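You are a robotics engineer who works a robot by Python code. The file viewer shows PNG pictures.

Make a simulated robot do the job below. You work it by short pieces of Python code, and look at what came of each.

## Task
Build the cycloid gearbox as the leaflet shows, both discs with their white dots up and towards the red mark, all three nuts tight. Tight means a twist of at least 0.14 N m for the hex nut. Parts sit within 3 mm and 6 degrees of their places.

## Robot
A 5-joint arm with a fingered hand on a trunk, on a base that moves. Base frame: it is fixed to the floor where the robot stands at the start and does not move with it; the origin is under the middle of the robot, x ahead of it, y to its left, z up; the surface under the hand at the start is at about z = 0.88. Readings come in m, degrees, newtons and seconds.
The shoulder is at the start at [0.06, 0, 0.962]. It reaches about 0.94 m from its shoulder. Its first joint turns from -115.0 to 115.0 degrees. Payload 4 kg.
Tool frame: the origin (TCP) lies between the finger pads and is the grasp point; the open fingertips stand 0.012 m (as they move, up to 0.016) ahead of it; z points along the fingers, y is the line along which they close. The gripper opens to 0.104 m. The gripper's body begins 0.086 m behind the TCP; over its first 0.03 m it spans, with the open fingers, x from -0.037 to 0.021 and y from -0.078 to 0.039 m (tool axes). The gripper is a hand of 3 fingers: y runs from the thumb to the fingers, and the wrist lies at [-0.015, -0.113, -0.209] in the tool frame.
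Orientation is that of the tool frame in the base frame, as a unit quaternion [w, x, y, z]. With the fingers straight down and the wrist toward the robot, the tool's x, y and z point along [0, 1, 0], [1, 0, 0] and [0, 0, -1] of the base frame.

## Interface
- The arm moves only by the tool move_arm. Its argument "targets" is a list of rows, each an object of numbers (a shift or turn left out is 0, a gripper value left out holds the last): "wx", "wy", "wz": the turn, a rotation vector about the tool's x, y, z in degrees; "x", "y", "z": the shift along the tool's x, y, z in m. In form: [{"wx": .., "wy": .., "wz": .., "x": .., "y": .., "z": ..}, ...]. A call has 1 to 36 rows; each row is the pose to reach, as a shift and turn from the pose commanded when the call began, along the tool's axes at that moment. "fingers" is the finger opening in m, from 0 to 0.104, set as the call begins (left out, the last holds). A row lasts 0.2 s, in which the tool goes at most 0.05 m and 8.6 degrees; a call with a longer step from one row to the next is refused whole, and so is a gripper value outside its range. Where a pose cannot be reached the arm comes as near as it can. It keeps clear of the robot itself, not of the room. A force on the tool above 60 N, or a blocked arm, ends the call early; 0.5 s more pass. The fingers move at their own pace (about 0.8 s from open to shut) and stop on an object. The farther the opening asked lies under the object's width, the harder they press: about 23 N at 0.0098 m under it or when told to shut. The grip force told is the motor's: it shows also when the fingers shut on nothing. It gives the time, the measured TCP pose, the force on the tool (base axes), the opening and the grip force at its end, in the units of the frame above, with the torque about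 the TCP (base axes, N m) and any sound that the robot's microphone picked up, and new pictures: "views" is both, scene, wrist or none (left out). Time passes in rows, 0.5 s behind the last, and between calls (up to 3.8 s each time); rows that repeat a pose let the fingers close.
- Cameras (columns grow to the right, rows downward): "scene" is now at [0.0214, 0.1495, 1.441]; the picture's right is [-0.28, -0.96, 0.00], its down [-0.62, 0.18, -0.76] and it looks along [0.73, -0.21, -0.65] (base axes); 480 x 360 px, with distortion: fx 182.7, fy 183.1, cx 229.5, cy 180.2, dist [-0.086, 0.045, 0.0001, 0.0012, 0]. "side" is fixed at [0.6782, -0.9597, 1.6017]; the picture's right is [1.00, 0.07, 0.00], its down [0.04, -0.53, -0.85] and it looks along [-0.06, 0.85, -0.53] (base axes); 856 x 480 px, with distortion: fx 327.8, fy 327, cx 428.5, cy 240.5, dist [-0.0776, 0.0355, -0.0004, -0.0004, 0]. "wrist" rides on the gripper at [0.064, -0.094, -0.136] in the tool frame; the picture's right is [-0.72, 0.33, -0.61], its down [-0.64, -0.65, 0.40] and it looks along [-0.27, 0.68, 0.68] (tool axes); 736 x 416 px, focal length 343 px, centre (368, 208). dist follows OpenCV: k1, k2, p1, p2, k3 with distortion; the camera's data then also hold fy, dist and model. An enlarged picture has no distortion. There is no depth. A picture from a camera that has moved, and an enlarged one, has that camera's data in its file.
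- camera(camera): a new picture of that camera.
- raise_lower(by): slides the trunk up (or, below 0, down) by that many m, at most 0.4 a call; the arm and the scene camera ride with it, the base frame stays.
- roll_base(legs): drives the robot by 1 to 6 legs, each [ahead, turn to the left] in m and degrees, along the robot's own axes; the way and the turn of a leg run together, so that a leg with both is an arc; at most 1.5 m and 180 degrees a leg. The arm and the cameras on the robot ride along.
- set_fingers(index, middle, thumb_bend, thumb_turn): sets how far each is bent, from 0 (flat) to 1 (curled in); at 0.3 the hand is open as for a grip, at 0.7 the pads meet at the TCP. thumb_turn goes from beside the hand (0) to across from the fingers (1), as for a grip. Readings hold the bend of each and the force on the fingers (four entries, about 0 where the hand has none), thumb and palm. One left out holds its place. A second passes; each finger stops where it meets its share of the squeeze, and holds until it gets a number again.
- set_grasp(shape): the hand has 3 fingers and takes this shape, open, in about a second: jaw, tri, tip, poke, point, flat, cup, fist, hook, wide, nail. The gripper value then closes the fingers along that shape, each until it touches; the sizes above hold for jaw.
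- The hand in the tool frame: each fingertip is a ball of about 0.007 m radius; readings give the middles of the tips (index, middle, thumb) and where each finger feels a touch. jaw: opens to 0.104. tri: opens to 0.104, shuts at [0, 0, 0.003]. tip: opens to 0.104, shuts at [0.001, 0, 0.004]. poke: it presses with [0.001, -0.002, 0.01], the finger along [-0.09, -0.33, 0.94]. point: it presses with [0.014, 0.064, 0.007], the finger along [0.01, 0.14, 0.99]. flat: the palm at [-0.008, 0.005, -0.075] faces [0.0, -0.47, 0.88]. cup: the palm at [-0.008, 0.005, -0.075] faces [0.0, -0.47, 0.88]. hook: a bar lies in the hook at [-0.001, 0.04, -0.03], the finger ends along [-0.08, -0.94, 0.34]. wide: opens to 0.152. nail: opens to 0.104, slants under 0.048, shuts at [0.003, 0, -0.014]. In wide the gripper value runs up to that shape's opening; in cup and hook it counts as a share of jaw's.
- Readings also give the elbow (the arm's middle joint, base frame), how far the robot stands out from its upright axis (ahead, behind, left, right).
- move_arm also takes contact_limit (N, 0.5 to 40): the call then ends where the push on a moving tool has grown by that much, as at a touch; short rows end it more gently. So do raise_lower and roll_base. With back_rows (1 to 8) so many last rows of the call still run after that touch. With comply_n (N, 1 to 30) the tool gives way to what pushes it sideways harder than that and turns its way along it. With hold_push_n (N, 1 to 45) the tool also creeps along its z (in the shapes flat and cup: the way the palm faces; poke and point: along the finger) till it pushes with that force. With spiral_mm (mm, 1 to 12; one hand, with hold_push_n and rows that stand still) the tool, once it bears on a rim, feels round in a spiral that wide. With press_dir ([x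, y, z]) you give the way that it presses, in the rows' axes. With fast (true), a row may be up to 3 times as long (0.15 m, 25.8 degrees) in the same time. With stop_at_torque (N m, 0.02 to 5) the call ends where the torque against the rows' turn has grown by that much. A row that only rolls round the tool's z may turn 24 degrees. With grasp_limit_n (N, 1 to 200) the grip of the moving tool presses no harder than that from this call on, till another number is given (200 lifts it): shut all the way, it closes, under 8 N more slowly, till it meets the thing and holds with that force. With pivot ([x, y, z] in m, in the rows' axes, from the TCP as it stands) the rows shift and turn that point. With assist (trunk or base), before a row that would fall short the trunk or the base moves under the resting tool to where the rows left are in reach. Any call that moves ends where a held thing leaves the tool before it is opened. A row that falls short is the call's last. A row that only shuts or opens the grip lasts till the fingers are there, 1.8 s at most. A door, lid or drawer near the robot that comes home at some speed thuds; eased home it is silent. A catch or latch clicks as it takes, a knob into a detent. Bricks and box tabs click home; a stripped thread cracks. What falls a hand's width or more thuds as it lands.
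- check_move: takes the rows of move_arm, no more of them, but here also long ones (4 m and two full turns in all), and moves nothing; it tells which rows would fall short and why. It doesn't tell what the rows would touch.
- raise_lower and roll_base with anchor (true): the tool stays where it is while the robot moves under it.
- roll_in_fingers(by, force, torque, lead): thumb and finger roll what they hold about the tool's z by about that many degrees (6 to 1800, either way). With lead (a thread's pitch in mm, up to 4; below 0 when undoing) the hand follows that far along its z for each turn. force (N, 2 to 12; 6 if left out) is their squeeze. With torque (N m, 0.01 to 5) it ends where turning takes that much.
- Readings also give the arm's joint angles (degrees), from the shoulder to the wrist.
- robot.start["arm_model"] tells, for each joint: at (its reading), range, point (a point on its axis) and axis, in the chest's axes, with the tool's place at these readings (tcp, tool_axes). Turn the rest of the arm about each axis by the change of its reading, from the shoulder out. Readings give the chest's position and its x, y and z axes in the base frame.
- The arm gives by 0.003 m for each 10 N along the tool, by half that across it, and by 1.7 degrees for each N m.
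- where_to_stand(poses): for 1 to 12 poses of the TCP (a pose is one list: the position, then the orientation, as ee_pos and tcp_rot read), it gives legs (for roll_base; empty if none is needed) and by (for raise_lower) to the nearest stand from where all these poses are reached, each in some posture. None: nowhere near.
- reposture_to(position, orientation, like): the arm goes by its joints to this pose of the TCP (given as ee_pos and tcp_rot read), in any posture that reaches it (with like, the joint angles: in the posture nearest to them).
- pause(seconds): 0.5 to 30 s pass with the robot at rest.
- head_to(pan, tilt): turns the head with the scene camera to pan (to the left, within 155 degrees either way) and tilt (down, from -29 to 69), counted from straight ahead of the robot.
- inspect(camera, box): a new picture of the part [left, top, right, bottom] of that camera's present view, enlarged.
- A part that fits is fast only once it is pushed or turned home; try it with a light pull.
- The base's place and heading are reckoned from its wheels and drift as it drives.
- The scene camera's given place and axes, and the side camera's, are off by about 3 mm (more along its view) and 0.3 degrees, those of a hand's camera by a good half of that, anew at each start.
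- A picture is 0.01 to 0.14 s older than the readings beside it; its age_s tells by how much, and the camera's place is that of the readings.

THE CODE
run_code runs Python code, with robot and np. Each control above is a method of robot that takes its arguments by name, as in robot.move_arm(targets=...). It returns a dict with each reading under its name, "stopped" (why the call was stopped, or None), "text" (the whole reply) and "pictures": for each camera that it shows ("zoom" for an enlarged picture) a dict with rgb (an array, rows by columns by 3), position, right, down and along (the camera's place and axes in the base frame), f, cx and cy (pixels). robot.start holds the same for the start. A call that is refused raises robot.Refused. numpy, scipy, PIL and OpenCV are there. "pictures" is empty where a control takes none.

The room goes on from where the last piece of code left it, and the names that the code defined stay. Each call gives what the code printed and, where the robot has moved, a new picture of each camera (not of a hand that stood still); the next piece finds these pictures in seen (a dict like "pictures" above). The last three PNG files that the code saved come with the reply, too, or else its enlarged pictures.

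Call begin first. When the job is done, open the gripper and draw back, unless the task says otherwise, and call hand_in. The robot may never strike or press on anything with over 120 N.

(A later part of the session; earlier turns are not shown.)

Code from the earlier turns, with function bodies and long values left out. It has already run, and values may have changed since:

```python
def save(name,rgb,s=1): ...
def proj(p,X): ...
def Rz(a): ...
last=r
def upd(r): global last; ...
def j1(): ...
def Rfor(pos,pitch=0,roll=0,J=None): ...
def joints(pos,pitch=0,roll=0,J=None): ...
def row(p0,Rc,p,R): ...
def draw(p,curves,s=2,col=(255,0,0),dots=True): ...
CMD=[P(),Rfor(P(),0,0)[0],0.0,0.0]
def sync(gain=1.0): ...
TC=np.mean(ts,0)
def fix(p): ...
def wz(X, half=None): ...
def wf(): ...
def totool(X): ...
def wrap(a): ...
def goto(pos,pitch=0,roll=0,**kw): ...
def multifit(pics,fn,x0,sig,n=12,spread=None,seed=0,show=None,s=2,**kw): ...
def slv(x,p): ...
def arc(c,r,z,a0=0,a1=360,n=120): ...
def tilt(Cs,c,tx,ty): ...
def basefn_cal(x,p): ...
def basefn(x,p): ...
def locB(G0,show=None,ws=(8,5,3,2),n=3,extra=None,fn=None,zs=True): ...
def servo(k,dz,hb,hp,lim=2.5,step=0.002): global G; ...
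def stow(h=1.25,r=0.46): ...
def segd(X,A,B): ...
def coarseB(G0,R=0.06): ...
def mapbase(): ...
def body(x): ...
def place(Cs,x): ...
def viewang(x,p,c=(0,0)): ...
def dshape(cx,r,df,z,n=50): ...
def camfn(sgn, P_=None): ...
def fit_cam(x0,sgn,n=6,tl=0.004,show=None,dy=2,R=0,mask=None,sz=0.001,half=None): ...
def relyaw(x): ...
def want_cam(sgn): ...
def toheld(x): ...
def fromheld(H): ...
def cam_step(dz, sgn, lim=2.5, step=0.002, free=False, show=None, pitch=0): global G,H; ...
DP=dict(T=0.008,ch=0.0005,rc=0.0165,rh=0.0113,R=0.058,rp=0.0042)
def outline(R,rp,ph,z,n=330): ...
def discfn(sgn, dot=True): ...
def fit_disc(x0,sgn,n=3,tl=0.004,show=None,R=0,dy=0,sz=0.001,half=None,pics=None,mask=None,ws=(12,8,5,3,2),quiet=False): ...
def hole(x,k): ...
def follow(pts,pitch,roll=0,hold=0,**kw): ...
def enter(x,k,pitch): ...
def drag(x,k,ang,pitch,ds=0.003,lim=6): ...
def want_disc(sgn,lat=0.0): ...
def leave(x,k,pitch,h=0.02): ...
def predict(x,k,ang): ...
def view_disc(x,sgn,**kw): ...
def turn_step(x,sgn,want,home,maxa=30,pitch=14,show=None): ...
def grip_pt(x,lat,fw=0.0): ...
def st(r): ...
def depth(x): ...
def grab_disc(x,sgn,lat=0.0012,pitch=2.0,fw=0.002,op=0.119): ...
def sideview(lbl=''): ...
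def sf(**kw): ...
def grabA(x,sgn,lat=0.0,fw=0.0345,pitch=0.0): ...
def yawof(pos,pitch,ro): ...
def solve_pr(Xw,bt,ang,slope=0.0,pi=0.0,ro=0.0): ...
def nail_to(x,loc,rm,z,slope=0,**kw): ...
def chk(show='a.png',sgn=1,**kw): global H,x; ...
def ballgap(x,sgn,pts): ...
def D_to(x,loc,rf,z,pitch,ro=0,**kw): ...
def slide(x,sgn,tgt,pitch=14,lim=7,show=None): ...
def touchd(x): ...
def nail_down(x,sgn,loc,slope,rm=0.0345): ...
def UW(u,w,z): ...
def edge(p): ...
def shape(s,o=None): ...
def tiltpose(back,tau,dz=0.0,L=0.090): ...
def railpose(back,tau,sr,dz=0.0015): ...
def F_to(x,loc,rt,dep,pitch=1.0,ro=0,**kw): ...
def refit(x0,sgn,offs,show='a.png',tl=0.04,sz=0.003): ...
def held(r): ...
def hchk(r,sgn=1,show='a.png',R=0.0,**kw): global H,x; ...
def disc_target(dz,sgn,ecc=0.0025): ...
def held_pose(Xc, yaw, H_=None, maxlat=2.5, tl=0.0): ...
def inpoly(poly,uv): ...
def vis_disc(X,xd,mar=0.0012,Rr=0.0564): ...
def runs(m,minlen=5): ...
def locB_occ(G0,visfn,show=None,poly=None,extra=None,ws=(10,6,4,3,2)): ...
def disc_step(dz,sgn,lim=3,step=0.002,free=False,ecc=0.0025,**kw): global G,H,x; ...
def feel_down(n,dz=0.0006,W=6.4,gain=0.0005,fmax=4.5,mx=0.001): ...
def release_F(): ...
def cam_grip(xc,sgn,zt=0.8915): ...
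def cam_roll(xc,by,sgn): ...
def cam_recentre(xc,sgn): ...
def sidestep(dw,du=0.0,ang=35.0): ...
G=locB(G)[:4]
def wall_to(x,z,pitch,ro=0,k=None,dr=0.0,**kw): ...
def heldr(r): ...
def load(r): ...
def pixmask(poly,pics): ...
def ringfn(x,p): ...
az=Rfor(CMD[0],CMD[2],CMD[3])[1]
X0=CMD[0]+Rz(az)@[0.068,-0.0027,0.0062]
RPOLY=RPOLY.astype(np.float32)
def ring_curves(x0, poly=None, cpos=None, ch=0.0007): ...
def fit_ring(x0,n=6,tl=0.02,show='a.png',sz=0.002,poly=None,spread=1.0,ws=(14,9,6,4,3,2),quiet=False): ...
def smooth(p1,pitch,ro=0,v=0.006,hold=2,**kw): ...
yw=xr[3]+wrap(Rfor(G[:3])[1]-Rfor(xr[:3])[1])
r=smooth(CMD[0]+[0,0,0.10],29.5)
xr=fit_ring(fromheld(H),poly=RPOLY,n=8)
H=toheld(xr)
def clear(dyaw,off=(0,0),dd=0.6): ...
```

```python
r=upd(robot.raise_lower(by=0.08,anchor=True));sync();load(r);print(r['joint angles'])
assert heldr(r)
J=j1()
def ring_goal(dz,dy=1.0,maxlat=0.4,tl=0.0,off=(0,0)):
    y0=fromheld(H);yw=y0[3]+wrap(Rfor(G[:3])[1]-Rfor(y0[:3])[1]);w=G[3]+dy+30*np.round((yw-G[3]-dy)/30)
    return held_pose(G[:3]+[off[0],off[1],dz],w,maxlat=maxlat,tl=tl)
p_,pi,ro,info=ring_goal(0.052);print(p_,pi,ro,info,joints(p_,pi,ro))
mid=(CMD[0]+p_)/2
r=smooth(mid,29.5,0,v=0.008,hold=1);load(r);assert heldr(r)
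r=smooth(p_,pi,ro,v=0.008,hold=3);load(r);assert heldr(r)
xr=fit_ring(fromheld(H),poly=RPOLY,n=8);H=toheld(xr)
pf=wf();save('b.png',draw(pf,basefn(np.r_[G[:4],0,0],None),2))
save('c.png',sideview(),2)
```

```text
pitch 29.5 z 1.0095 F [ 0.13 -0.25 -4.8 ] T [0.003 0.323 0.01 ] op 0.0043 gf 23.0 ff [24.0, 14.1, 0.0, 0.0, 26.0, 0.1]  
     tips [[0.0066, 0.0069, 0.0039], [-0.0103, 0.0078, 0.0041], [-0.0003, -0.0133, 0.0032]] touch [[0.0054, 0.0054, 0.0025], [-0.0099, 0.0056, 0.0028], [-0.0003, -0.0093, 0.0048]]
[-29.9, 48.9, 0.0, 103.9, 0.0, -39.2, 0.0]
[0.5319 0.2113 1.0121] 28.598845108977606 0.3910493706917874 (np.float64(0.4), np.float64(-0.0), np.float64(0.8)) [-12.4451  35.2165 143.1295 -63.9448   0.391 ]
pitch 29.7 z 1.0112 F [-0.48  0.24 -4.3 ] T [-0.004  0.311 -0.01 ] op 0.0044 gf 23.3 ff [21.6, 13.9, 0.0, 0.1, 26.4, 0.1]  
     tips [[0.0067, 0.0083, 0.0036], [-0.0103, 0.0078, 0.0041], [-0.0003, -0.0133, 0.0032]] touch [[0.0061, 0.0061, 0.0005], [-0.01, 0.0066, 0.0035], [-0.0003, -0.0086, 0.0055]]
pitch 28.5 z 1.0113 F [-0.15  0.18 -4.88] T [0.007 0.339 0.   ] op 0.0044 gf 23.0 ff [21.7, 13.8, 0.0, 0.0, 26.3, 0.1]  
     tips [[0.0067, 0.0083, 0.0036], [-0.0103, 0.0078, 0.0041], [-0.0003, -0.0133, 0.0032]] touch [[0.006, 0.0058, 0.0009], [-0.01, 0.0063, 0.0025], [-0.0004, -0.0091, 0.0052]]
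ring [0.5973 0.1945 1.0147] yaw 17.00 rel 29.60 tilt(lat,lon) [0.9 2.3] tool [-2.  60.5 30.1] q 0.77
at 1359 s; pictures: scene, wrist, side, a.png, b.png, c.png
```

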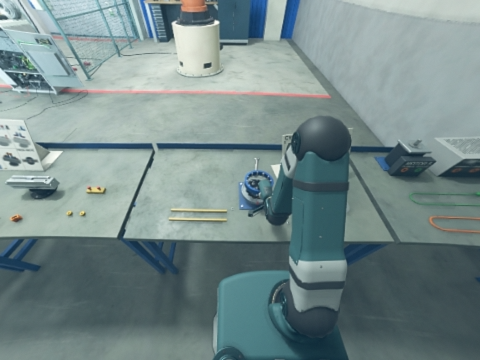

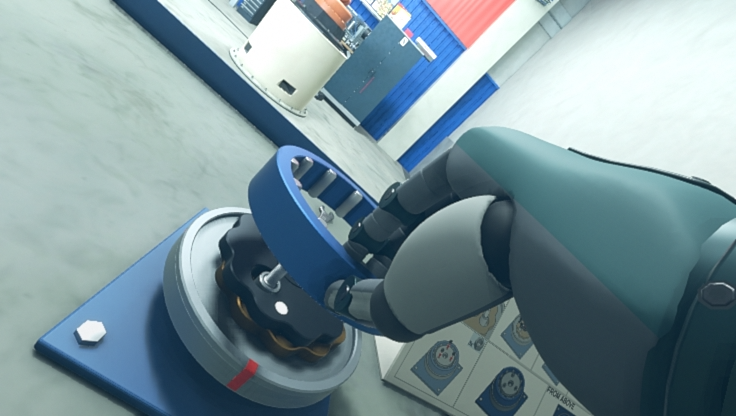

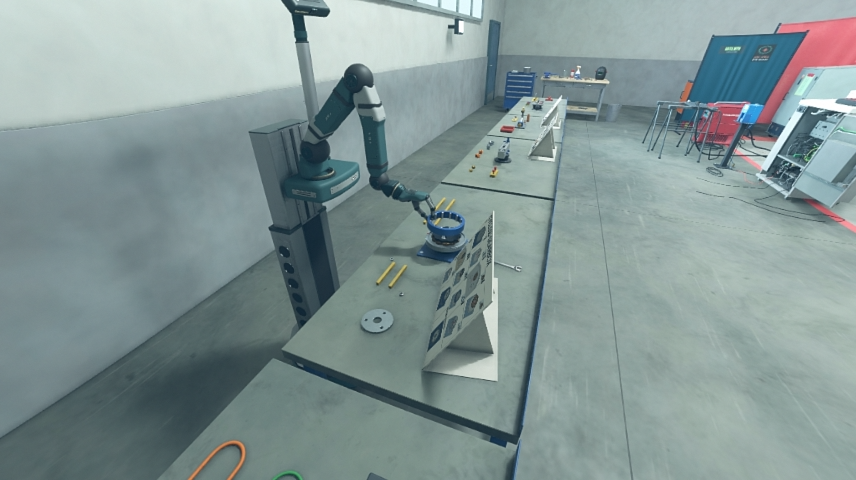

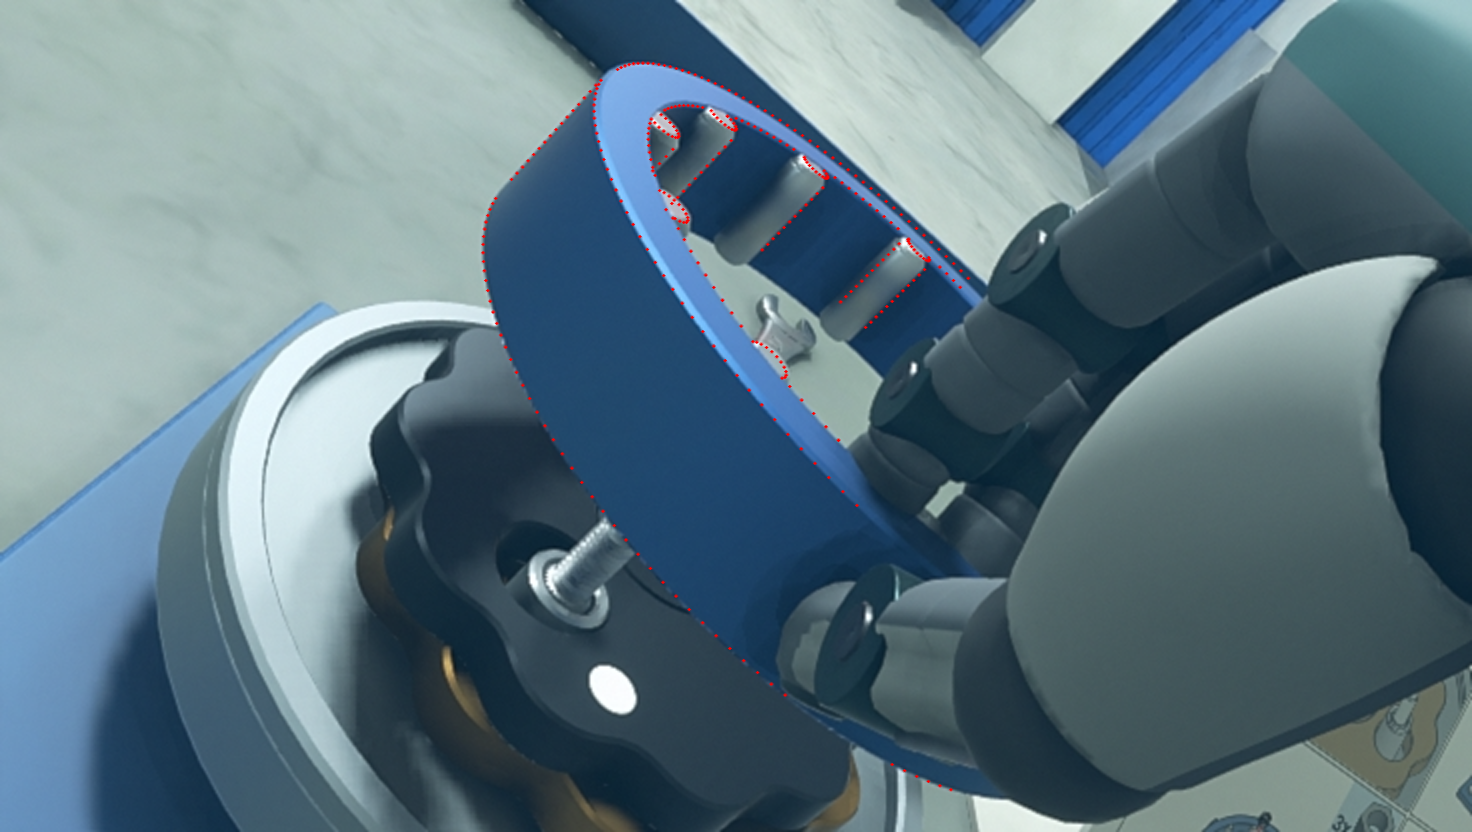

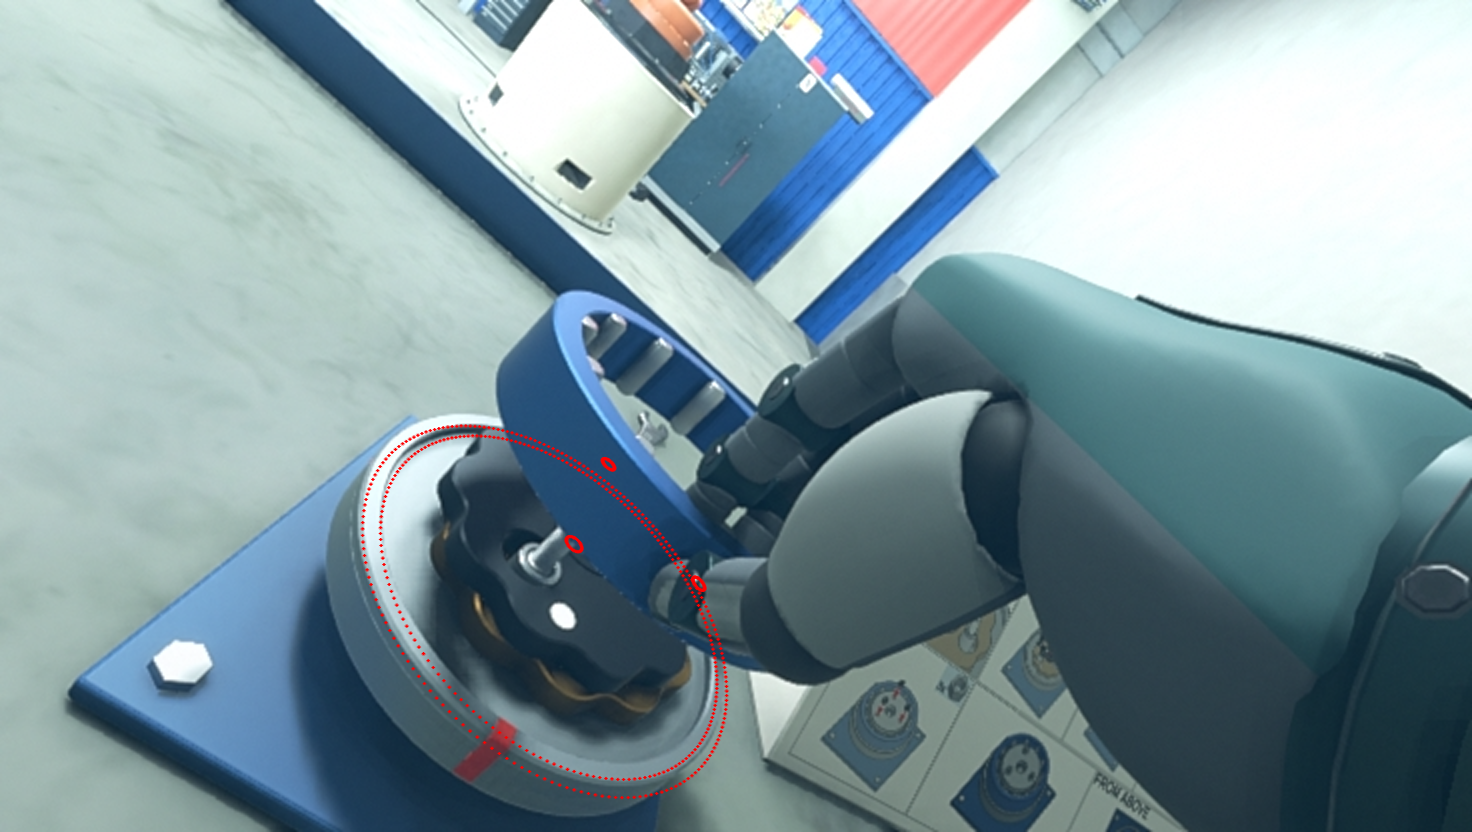

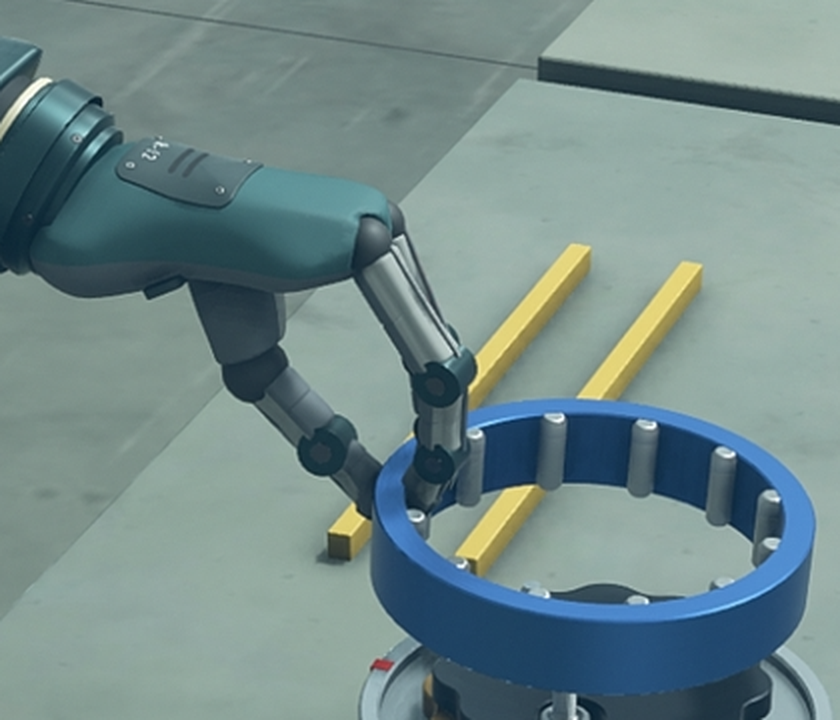

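```python
def vis_cyl(X,xb,r0,r1,z0,z1,n=120):
    o=CMD[0]+CMD[1]@TC;R_,t_=body(xb);ol=R_.T@(o-t_);Xl=(X-t_)@R_
    s=np.linspace(0.3,0.995,n)[None,:,None];Q=ol+(Xl[:,None,:]-ol)*s;rr=np.hypot(Q[...,0],Q[...,1])
    return ~((rr>r0)&(rr<r1)&(Q[...,2]>z0)&(Q[...,2]<z1)).any(1)
def base_curves(G0,visfn,poly,extra=None):
    pf=fix(dict(f=343.1,cx=368.,cy=208.));x0=np.r_[G0[:4],0,0];R_,t_=body(x0);o=R_.T@(pf['position']-t_);a=np.degrees(np.arctan2(o[1],o[0]));dd=np.hypot(o[0],o[1])
    Cs=[arc([0,0],0.079,-0.0325,n=260),arc([0,0],0.0736,-0.0325,n=260)]
    for k in range(3):
        c=0.034*np.array([np.cos(np.radians(120*k)),np.sin(np.radians(120*k))]);Cs+=[arc(c,0.003,0,n=24)]
    if extra: Cs+=extra(a,dd)
    out=[]
    for C in Cs:
        W_=C@R_.T+t_;uv=proj(pf,W_);m=(uv[:,0]>2)&(uv[:,0]<734)&(uv[:,1]>2)&(uv[:,1]<414)&~inpoly(poly,uv)&visfn(W_)
        out+=[C[s_] for s_ in runs(m,5)]
    return out
def locB_ring(G0,xr,show='b.png',ws=(16,10,6,4,3,2),poly=None,tl=0.003):
    x=np.r_[G0[:4],0,0];p=fix(dict(f=343.1,cx=368.,cy=208.));poly=RPOLY if poly is None else poly
    vis=lambda W_: vis_cyl(W_,xr,0.056,0.0735,-0.0295,0.0015)&vis_cyl(W_,x,-1,0.06,-0.038,-0.017)
    Cs=base_curves(x,vis,poly);uv=proj(p,np.vstack(place(Cs,x)));lo,hi=uv.min(0)-14,uv.max(0)+14;c=(lo+hi)/2;hw=min(max((hi-lo)[0]/2,(hi-lo)[1]/2*736/416,62),367)
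    pics=[wz(p['position']+0.2*(p['along']+(c[0]-368)/343.1*p['right']+(c[1]-208)/343.1*p['down']),hw)]
    fn=lambda y,p_:place(Cs,y)
    x,q=multifit(pics,fn,x,[.004,.004,.003,.1,tl,tl],n=16,spread=[.0015,.0015,.001,0,0,0],ws=ws,minG=1.2)
    Cs=base_curves(x,vis,poly)
    x,q=multifit(pics,fn,x,[.004,.004,.003,.1,tl,tl],n=4,spread=[.0003,.0003,.0002,0,0,0],ws=(4,3,2),minG=1.2,show=show,s=2)
    print('base',x[:4],'tilt',np.degrees(x[4:]).round(2),'q %.2f'%q);return x[:4]
G1=locB_ring(G,xr)
print((xr[:3]-G1[:3])*1e3)
```

```text
base [ 0.6011  0.1977  0.9673 15.9373] tilt [ 0.1  -0.33] q 0.93
[-3.7579 -3.1546 47.4124]
at 1359 s; pictures: b.png
```

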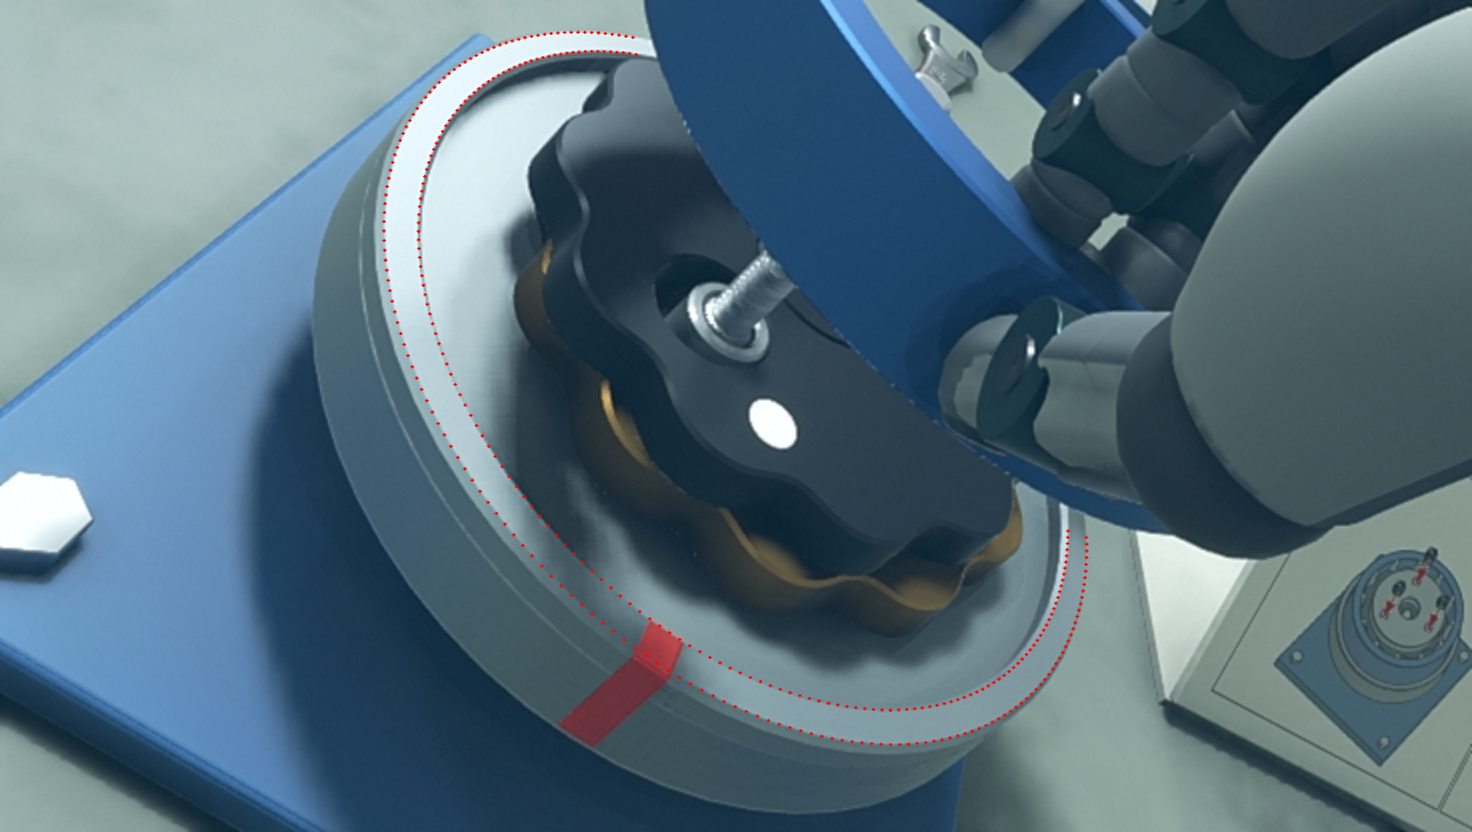

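```python
G=G1
def ring_step(dz,free=False,lim=2.5,step=0.002,**kw):
    global G,xr,H
    p_,pi,ro,info=ring_goal(dz,**kw)
    r=smooth(p_,pi,ro,v=0.004,hold=3) if free else goto(p_,pi,ro,step=step,astep=0.6,contact_limit=lim,gain=0,quiet=True,hold=3)
    load(r);stp=r['stopped']
    if stp: r=upd(robot.pause(seconds=0.5));load(r)
    xr=fit_ring(fromheld(H),poly=RPOLY,n=8);H=toheld(xr)
    G=locB_ring(G,xr,ws=(10,6,4,3,2))
    d=Rz(-Rfor(G[:3])[1])@(xr[:3]-G[:3]);print('  >>> off (far,left,up) mm',(d*1e3).round(2),'dyaw %.2f'%((xr[3]-G[3]+15)%30-15),info,stp or '');return r
r=ring_step(0.022,free=True,tl=0.3)
save('c.png',sideview(),2)
```

```text
pitch 31.1 z 0.9847 F [-0.03  0.03 -5.05] T [-0.008  0.325 -0.01 ] op 0.0044 gf 22.4 ff [21.6, 13.7, 0.0, 0.0, 26.5, 0.1]  
     tips [[0.0067, 0.0083, 0.0036], [-0.0103, 0.0078, 0.0041], [-0.0003, -0.0133, 0.0032]] touch [[0.006, 0.0055, 0.0009], [-0.0105, 0.006, 0.003], [0.0008, -0.0093, 0.0052]]
ring [0.6018 0.1976 0.9884] yaw 17.33 rel 29.52 tilt(lat,lon) [ 0.8 -0. ] tool [-1.9 60.6 31.1] q 0.85
base [ 0.601   0.1974  0.9671 15.9344] tilt [-0.04 -0.16] q 0.91
  >>> off (far,left,up) mm [ 0.69  0.43 21.37] dyaw 1.39 (np.float64(0.4), np.float64(-0.3), np.float64(0.72))
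at 1362 s; pictures: scene, wrist, side, a.png, b.png, c.png
```

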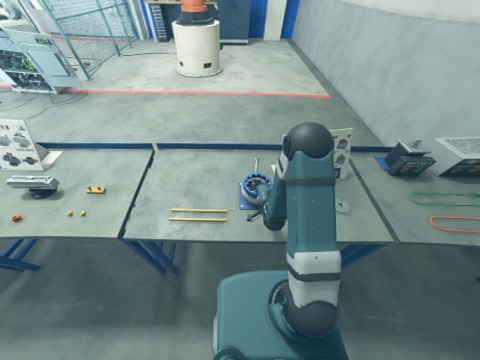

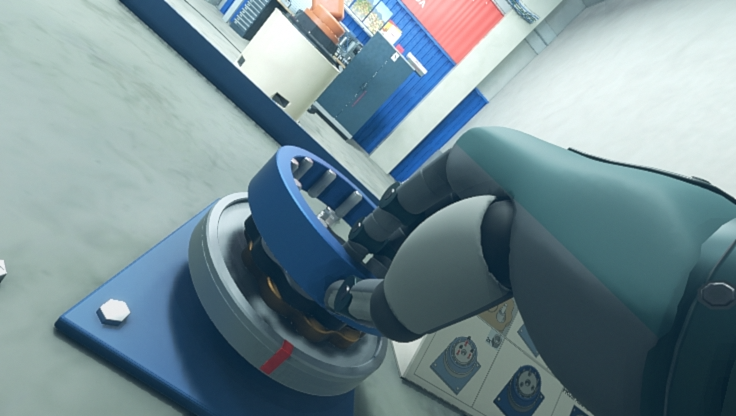

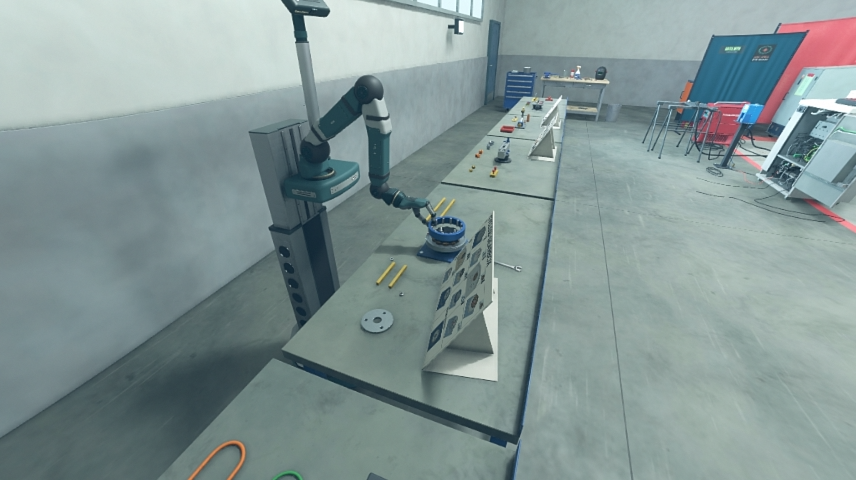

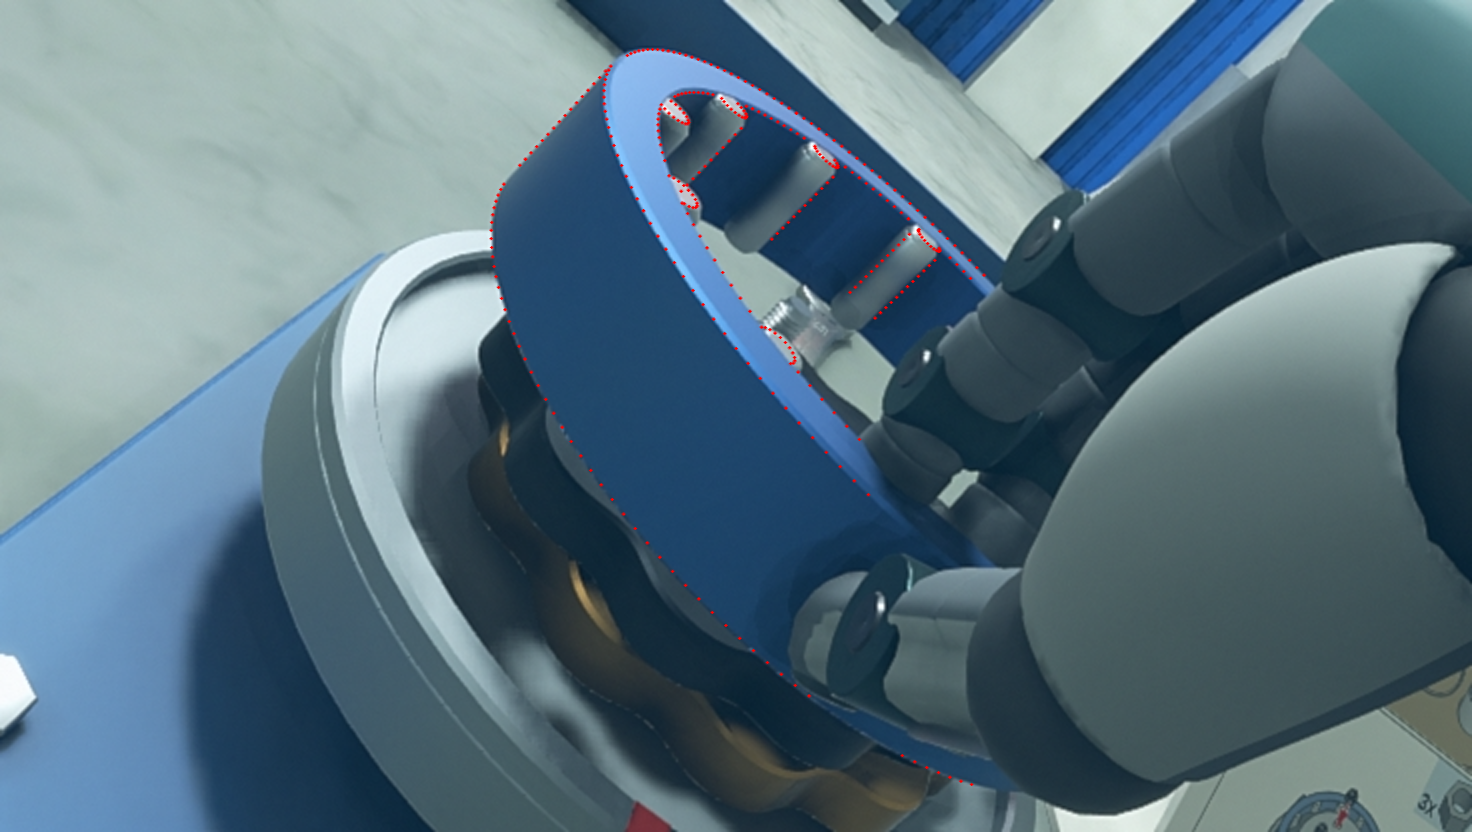

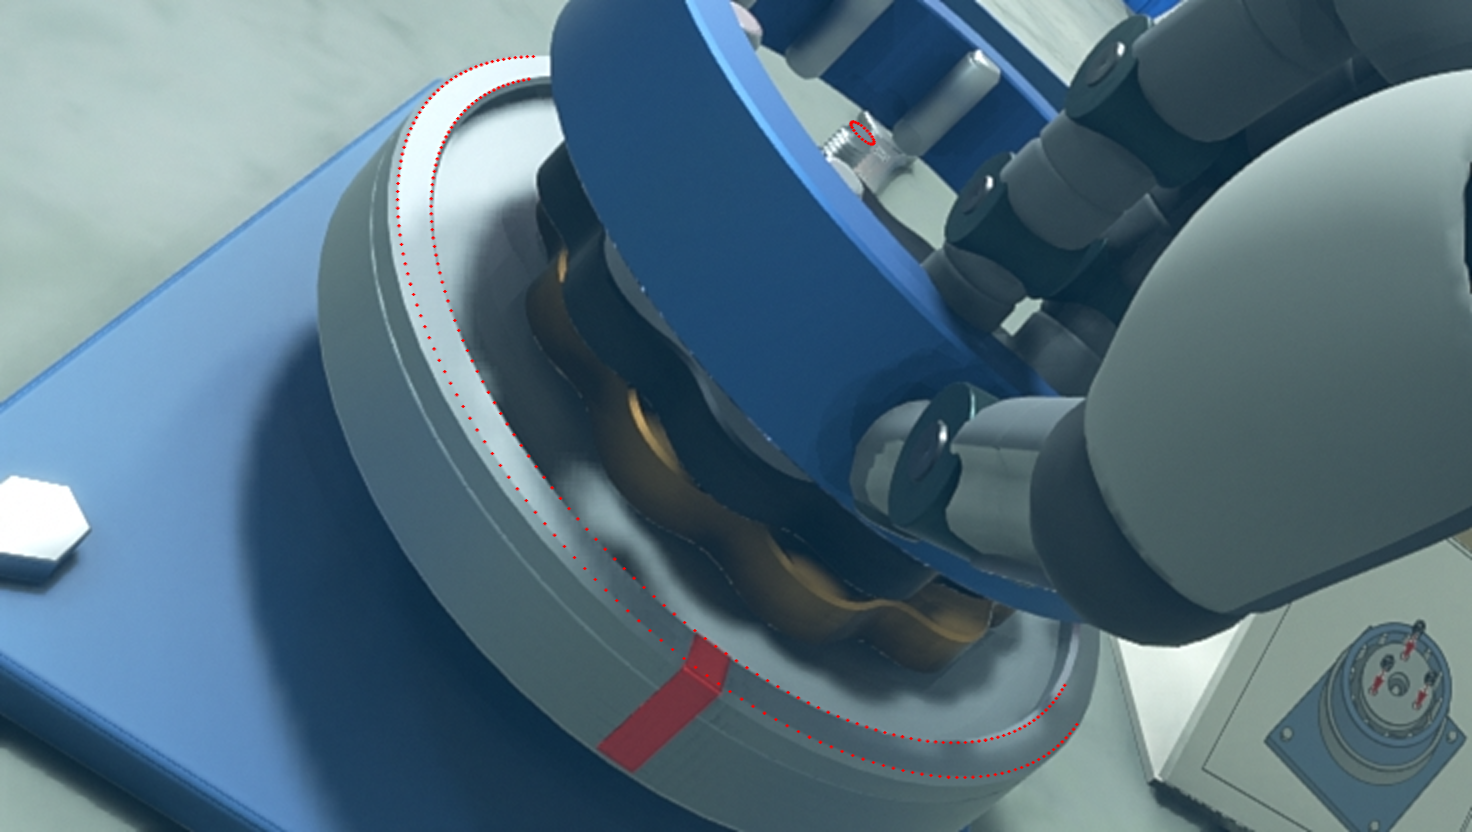

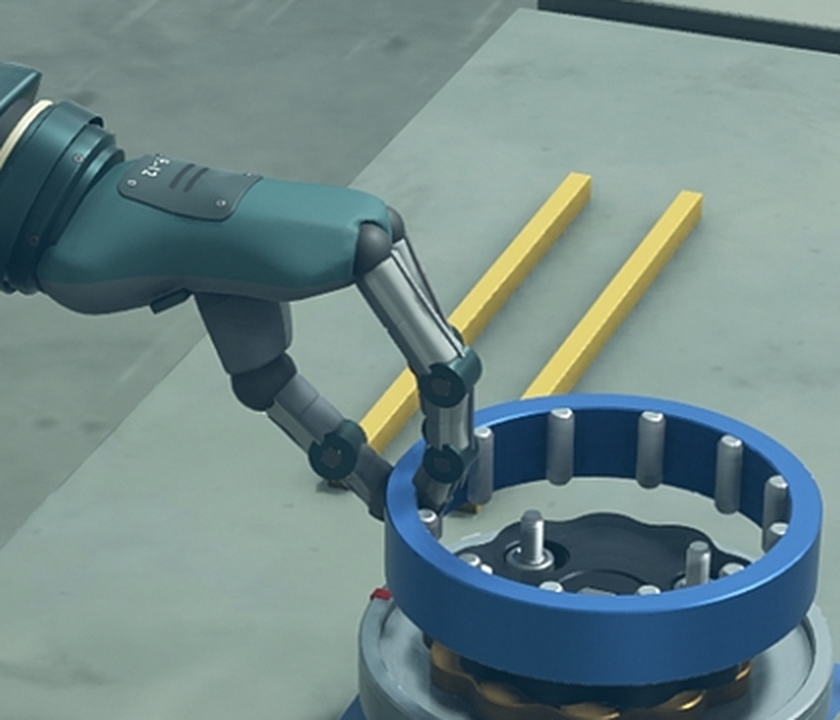

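```python
r=ring_step(0.013,free=True,tl=0.2,maxlat=0.3)
if not r['stopped']:
    r=ring_step(0.003,tl=0.2,maxlat=0.3,step=0.0015)
save('c.png',sideview(),2)
```

```text
pitch 31.5 z 0.9757 F [ 0.11 -0.02 -5.12] T [0.002 0.328 0.   ] op 0.0044 gf 23.0 ff [21.6, 13.9, 0.0, 0.1, 26.5, 0.0]  
     tips [[0.0067, 0.0083, 0.0036], [-0.0103, 0.0078, 0.0041], [-0.0003, -0.0133, 0.0032]] touch [[0.006, 0.0059, 0.0009], [-0.0103, 0.0064, 0.0032], [0.0, -0.0098, 0.0047]]
ring [0.6007 0.1974 0.98  ] yaw 17.87 rel 0.11 tilt(lat,lon) [ 0.3 -0.1] tool [-2.  60.3 31. ] q 0.83
base [ 0.601   0.1976  0.9662 15.9288] tilt [-0.04 -0.09] q 0.91
  >>> off (far,left,up) mm [-0.26 -0.24 13.79] dyaw 1.94 (np.float64(0.3), np.float64(-0.2), np.float64(0.55)) 
pitch 31.6 z 0.9736 F [ 1.23  0.47 -4.3 ] T [-0.036  0.217 -0.01 ] op 0.002 gf 23.4 ff [14.8, 9.0, 0.0, 0.1, 20.5, 0.0] stopped in row 4: the force on the tool changed by as much as was asked; the commanded pose now lies on the row's line, as far along as the tool got 
     tips [[0.008, 0.0041, 0.003], [-0.0109, 0.0075, 0.0034], [-0.0016, -0.0076, 0.0025]] touch [[0.0082, 0.0046, 0.0017], [-0.0117, 0.0059, 0.0046], [-0.0003, -0.0099, 0.0062]]
pitch 31.6 z 0.9717 F [ 0.93  0.33 -4.21] T [-0.031  0.239  0.03 ] op 0.0019 gf 23.3 ff [14.4, 10.8, 0.1, 0.0, 22.0, 0.0]  
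     tips [[0.008, 0.0041, 0.003], [-0.0115, 0.0083, 0.0036], [-0.0019, -0.0079, 0.0019]] touch [[0.0077, 0.0036, 0.0019], [-0.0118, 0.0072, 0.0033], [-0.0001, -0.0089, 0.0075]]
ring [0.5996 0.2002 0.9793] yaw 18.03 rel 0.02 tilt(lat,lon) [-1.8  0.6] tool [ 0.5 59.3 29.6] q 0.45
base [ 0.6007  0.1976  0.9689 15.9243] tilt [0.01 0.01] q 0.89
  >>> off (far,left,up) mm [-1.65  2.26 10.34] dyaw 2.11 (np.float64(0.3), np.float64(-0.2), np.float64(0.97)) stopped in row 4: the force on the tool changed by as much as was asked; the commanded pose now lies on the row's line, as far along as the tool got
at 1365 s; pictures: scene, wrist, side, a.png, b.png, c.png
```

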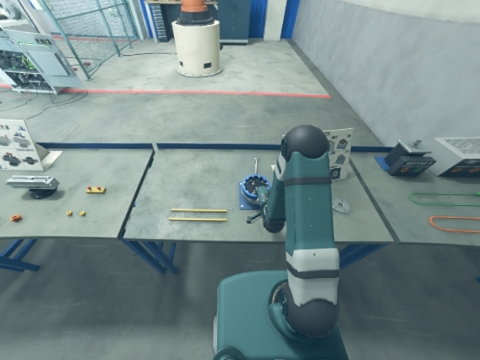

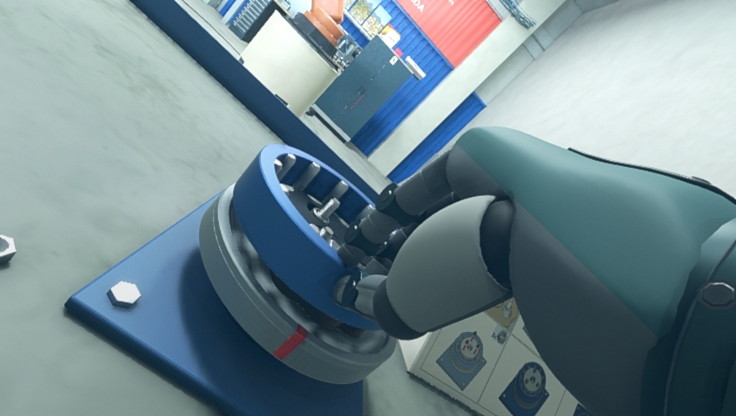

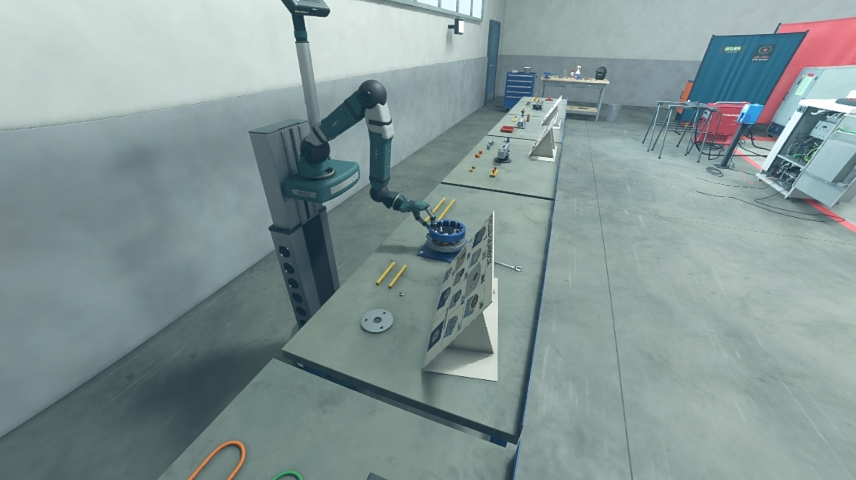

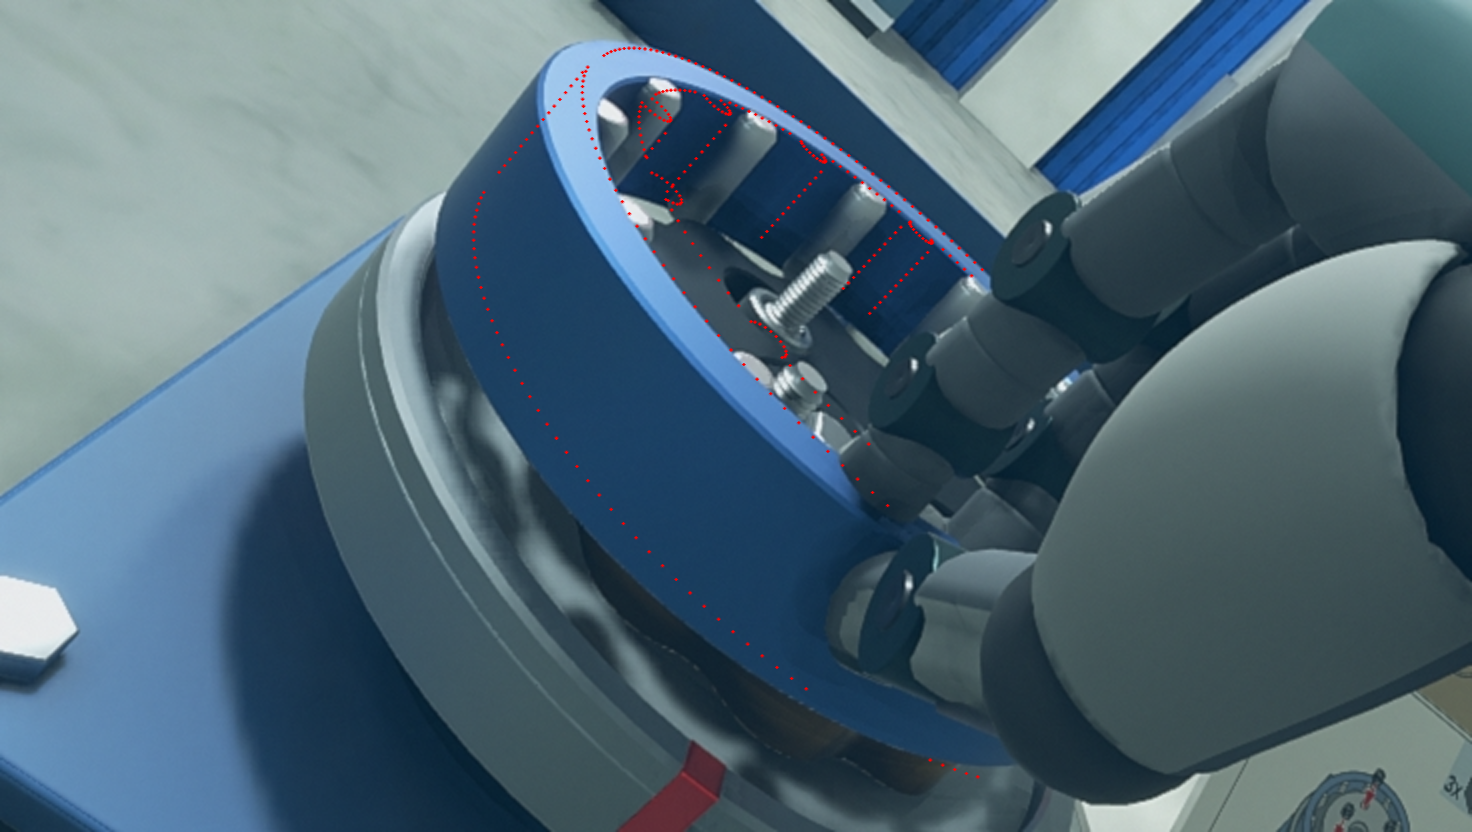

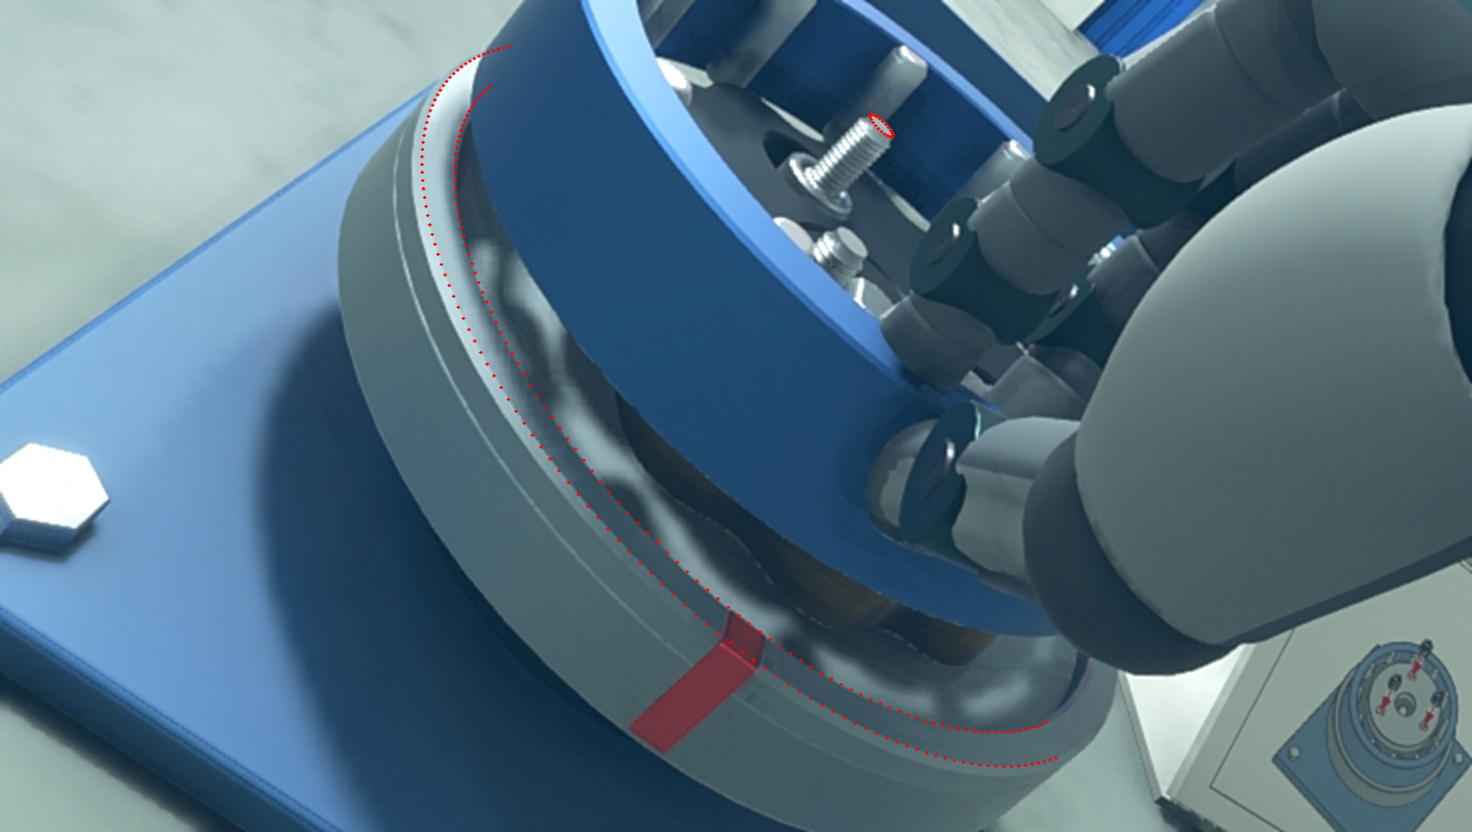

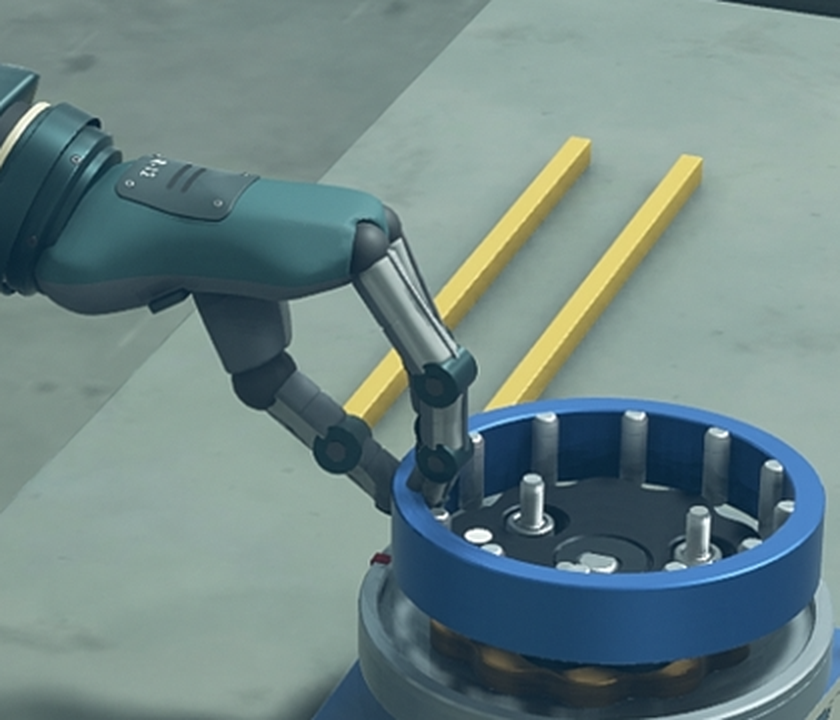

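```python
azr=Rfor(G[:3])[1];best=None
cands=[]
for dy in (4,7,10):
    for lat in (-2,-6):
        x0=np.array(xr);piv=CMD[0].copy();x0[:3]=piv+Rz(dy-2)@(xr[:3]-piv);x0[3]=G[3]+2+dy;x0[2]-=0.002
        x0[4:]=(Rz(azr)@np.radians([lat,2,0]))[:2]
        y=fit_ring(x0,poly=RPOLY,n=8,tl=0.05,sz=0.003,spread=1.2,show='a%d.png'%len(cands));cands.append(y)
```

```text
ring [0.6028 0.205  0.9767] yaw 24.58 rel 6.01 tilt(lat,lon) [-3.2 -1. ] tool [ 5.8 59.8 32.9] q 0.83
ring [0.599  0.2034 0.9765] yaw 22.23 rel 3.90 tilt(lat,lon) [-4.7  1.5] tool [ 3.5 56.8 31.3] q 0.51
ring [0.6021 0.205  0.9769] yaw 24.74 rel 6.17 tilt(lat,lon) [-3.2 -1. ] tool [ 5.8 59.3 32.3] q 0.79
ring [0.6022 0.2045 0.9755] yaw 25.33 rel 6.81 tilt(lat,lon) [-3.1  0.4] tool [ 5.3 58.7 33.6] q 0.54
ring [0.5942 0.2067 0.978 ] yaw 27.99 rel 9.41 tilt(lat,lon) [-2.5  0.8] tool [ 5.8 53.  27.2] q 0.48
ring [0.6012 0.2092 0.9764] yaw 28.48 rel 9.51 tilt(lat,lon) [-3.2  1.1] tool [ 9.6 57.6 31.8] q 0.40
at 1365 s; pictures: a3.png, a4.png, a5.png
```

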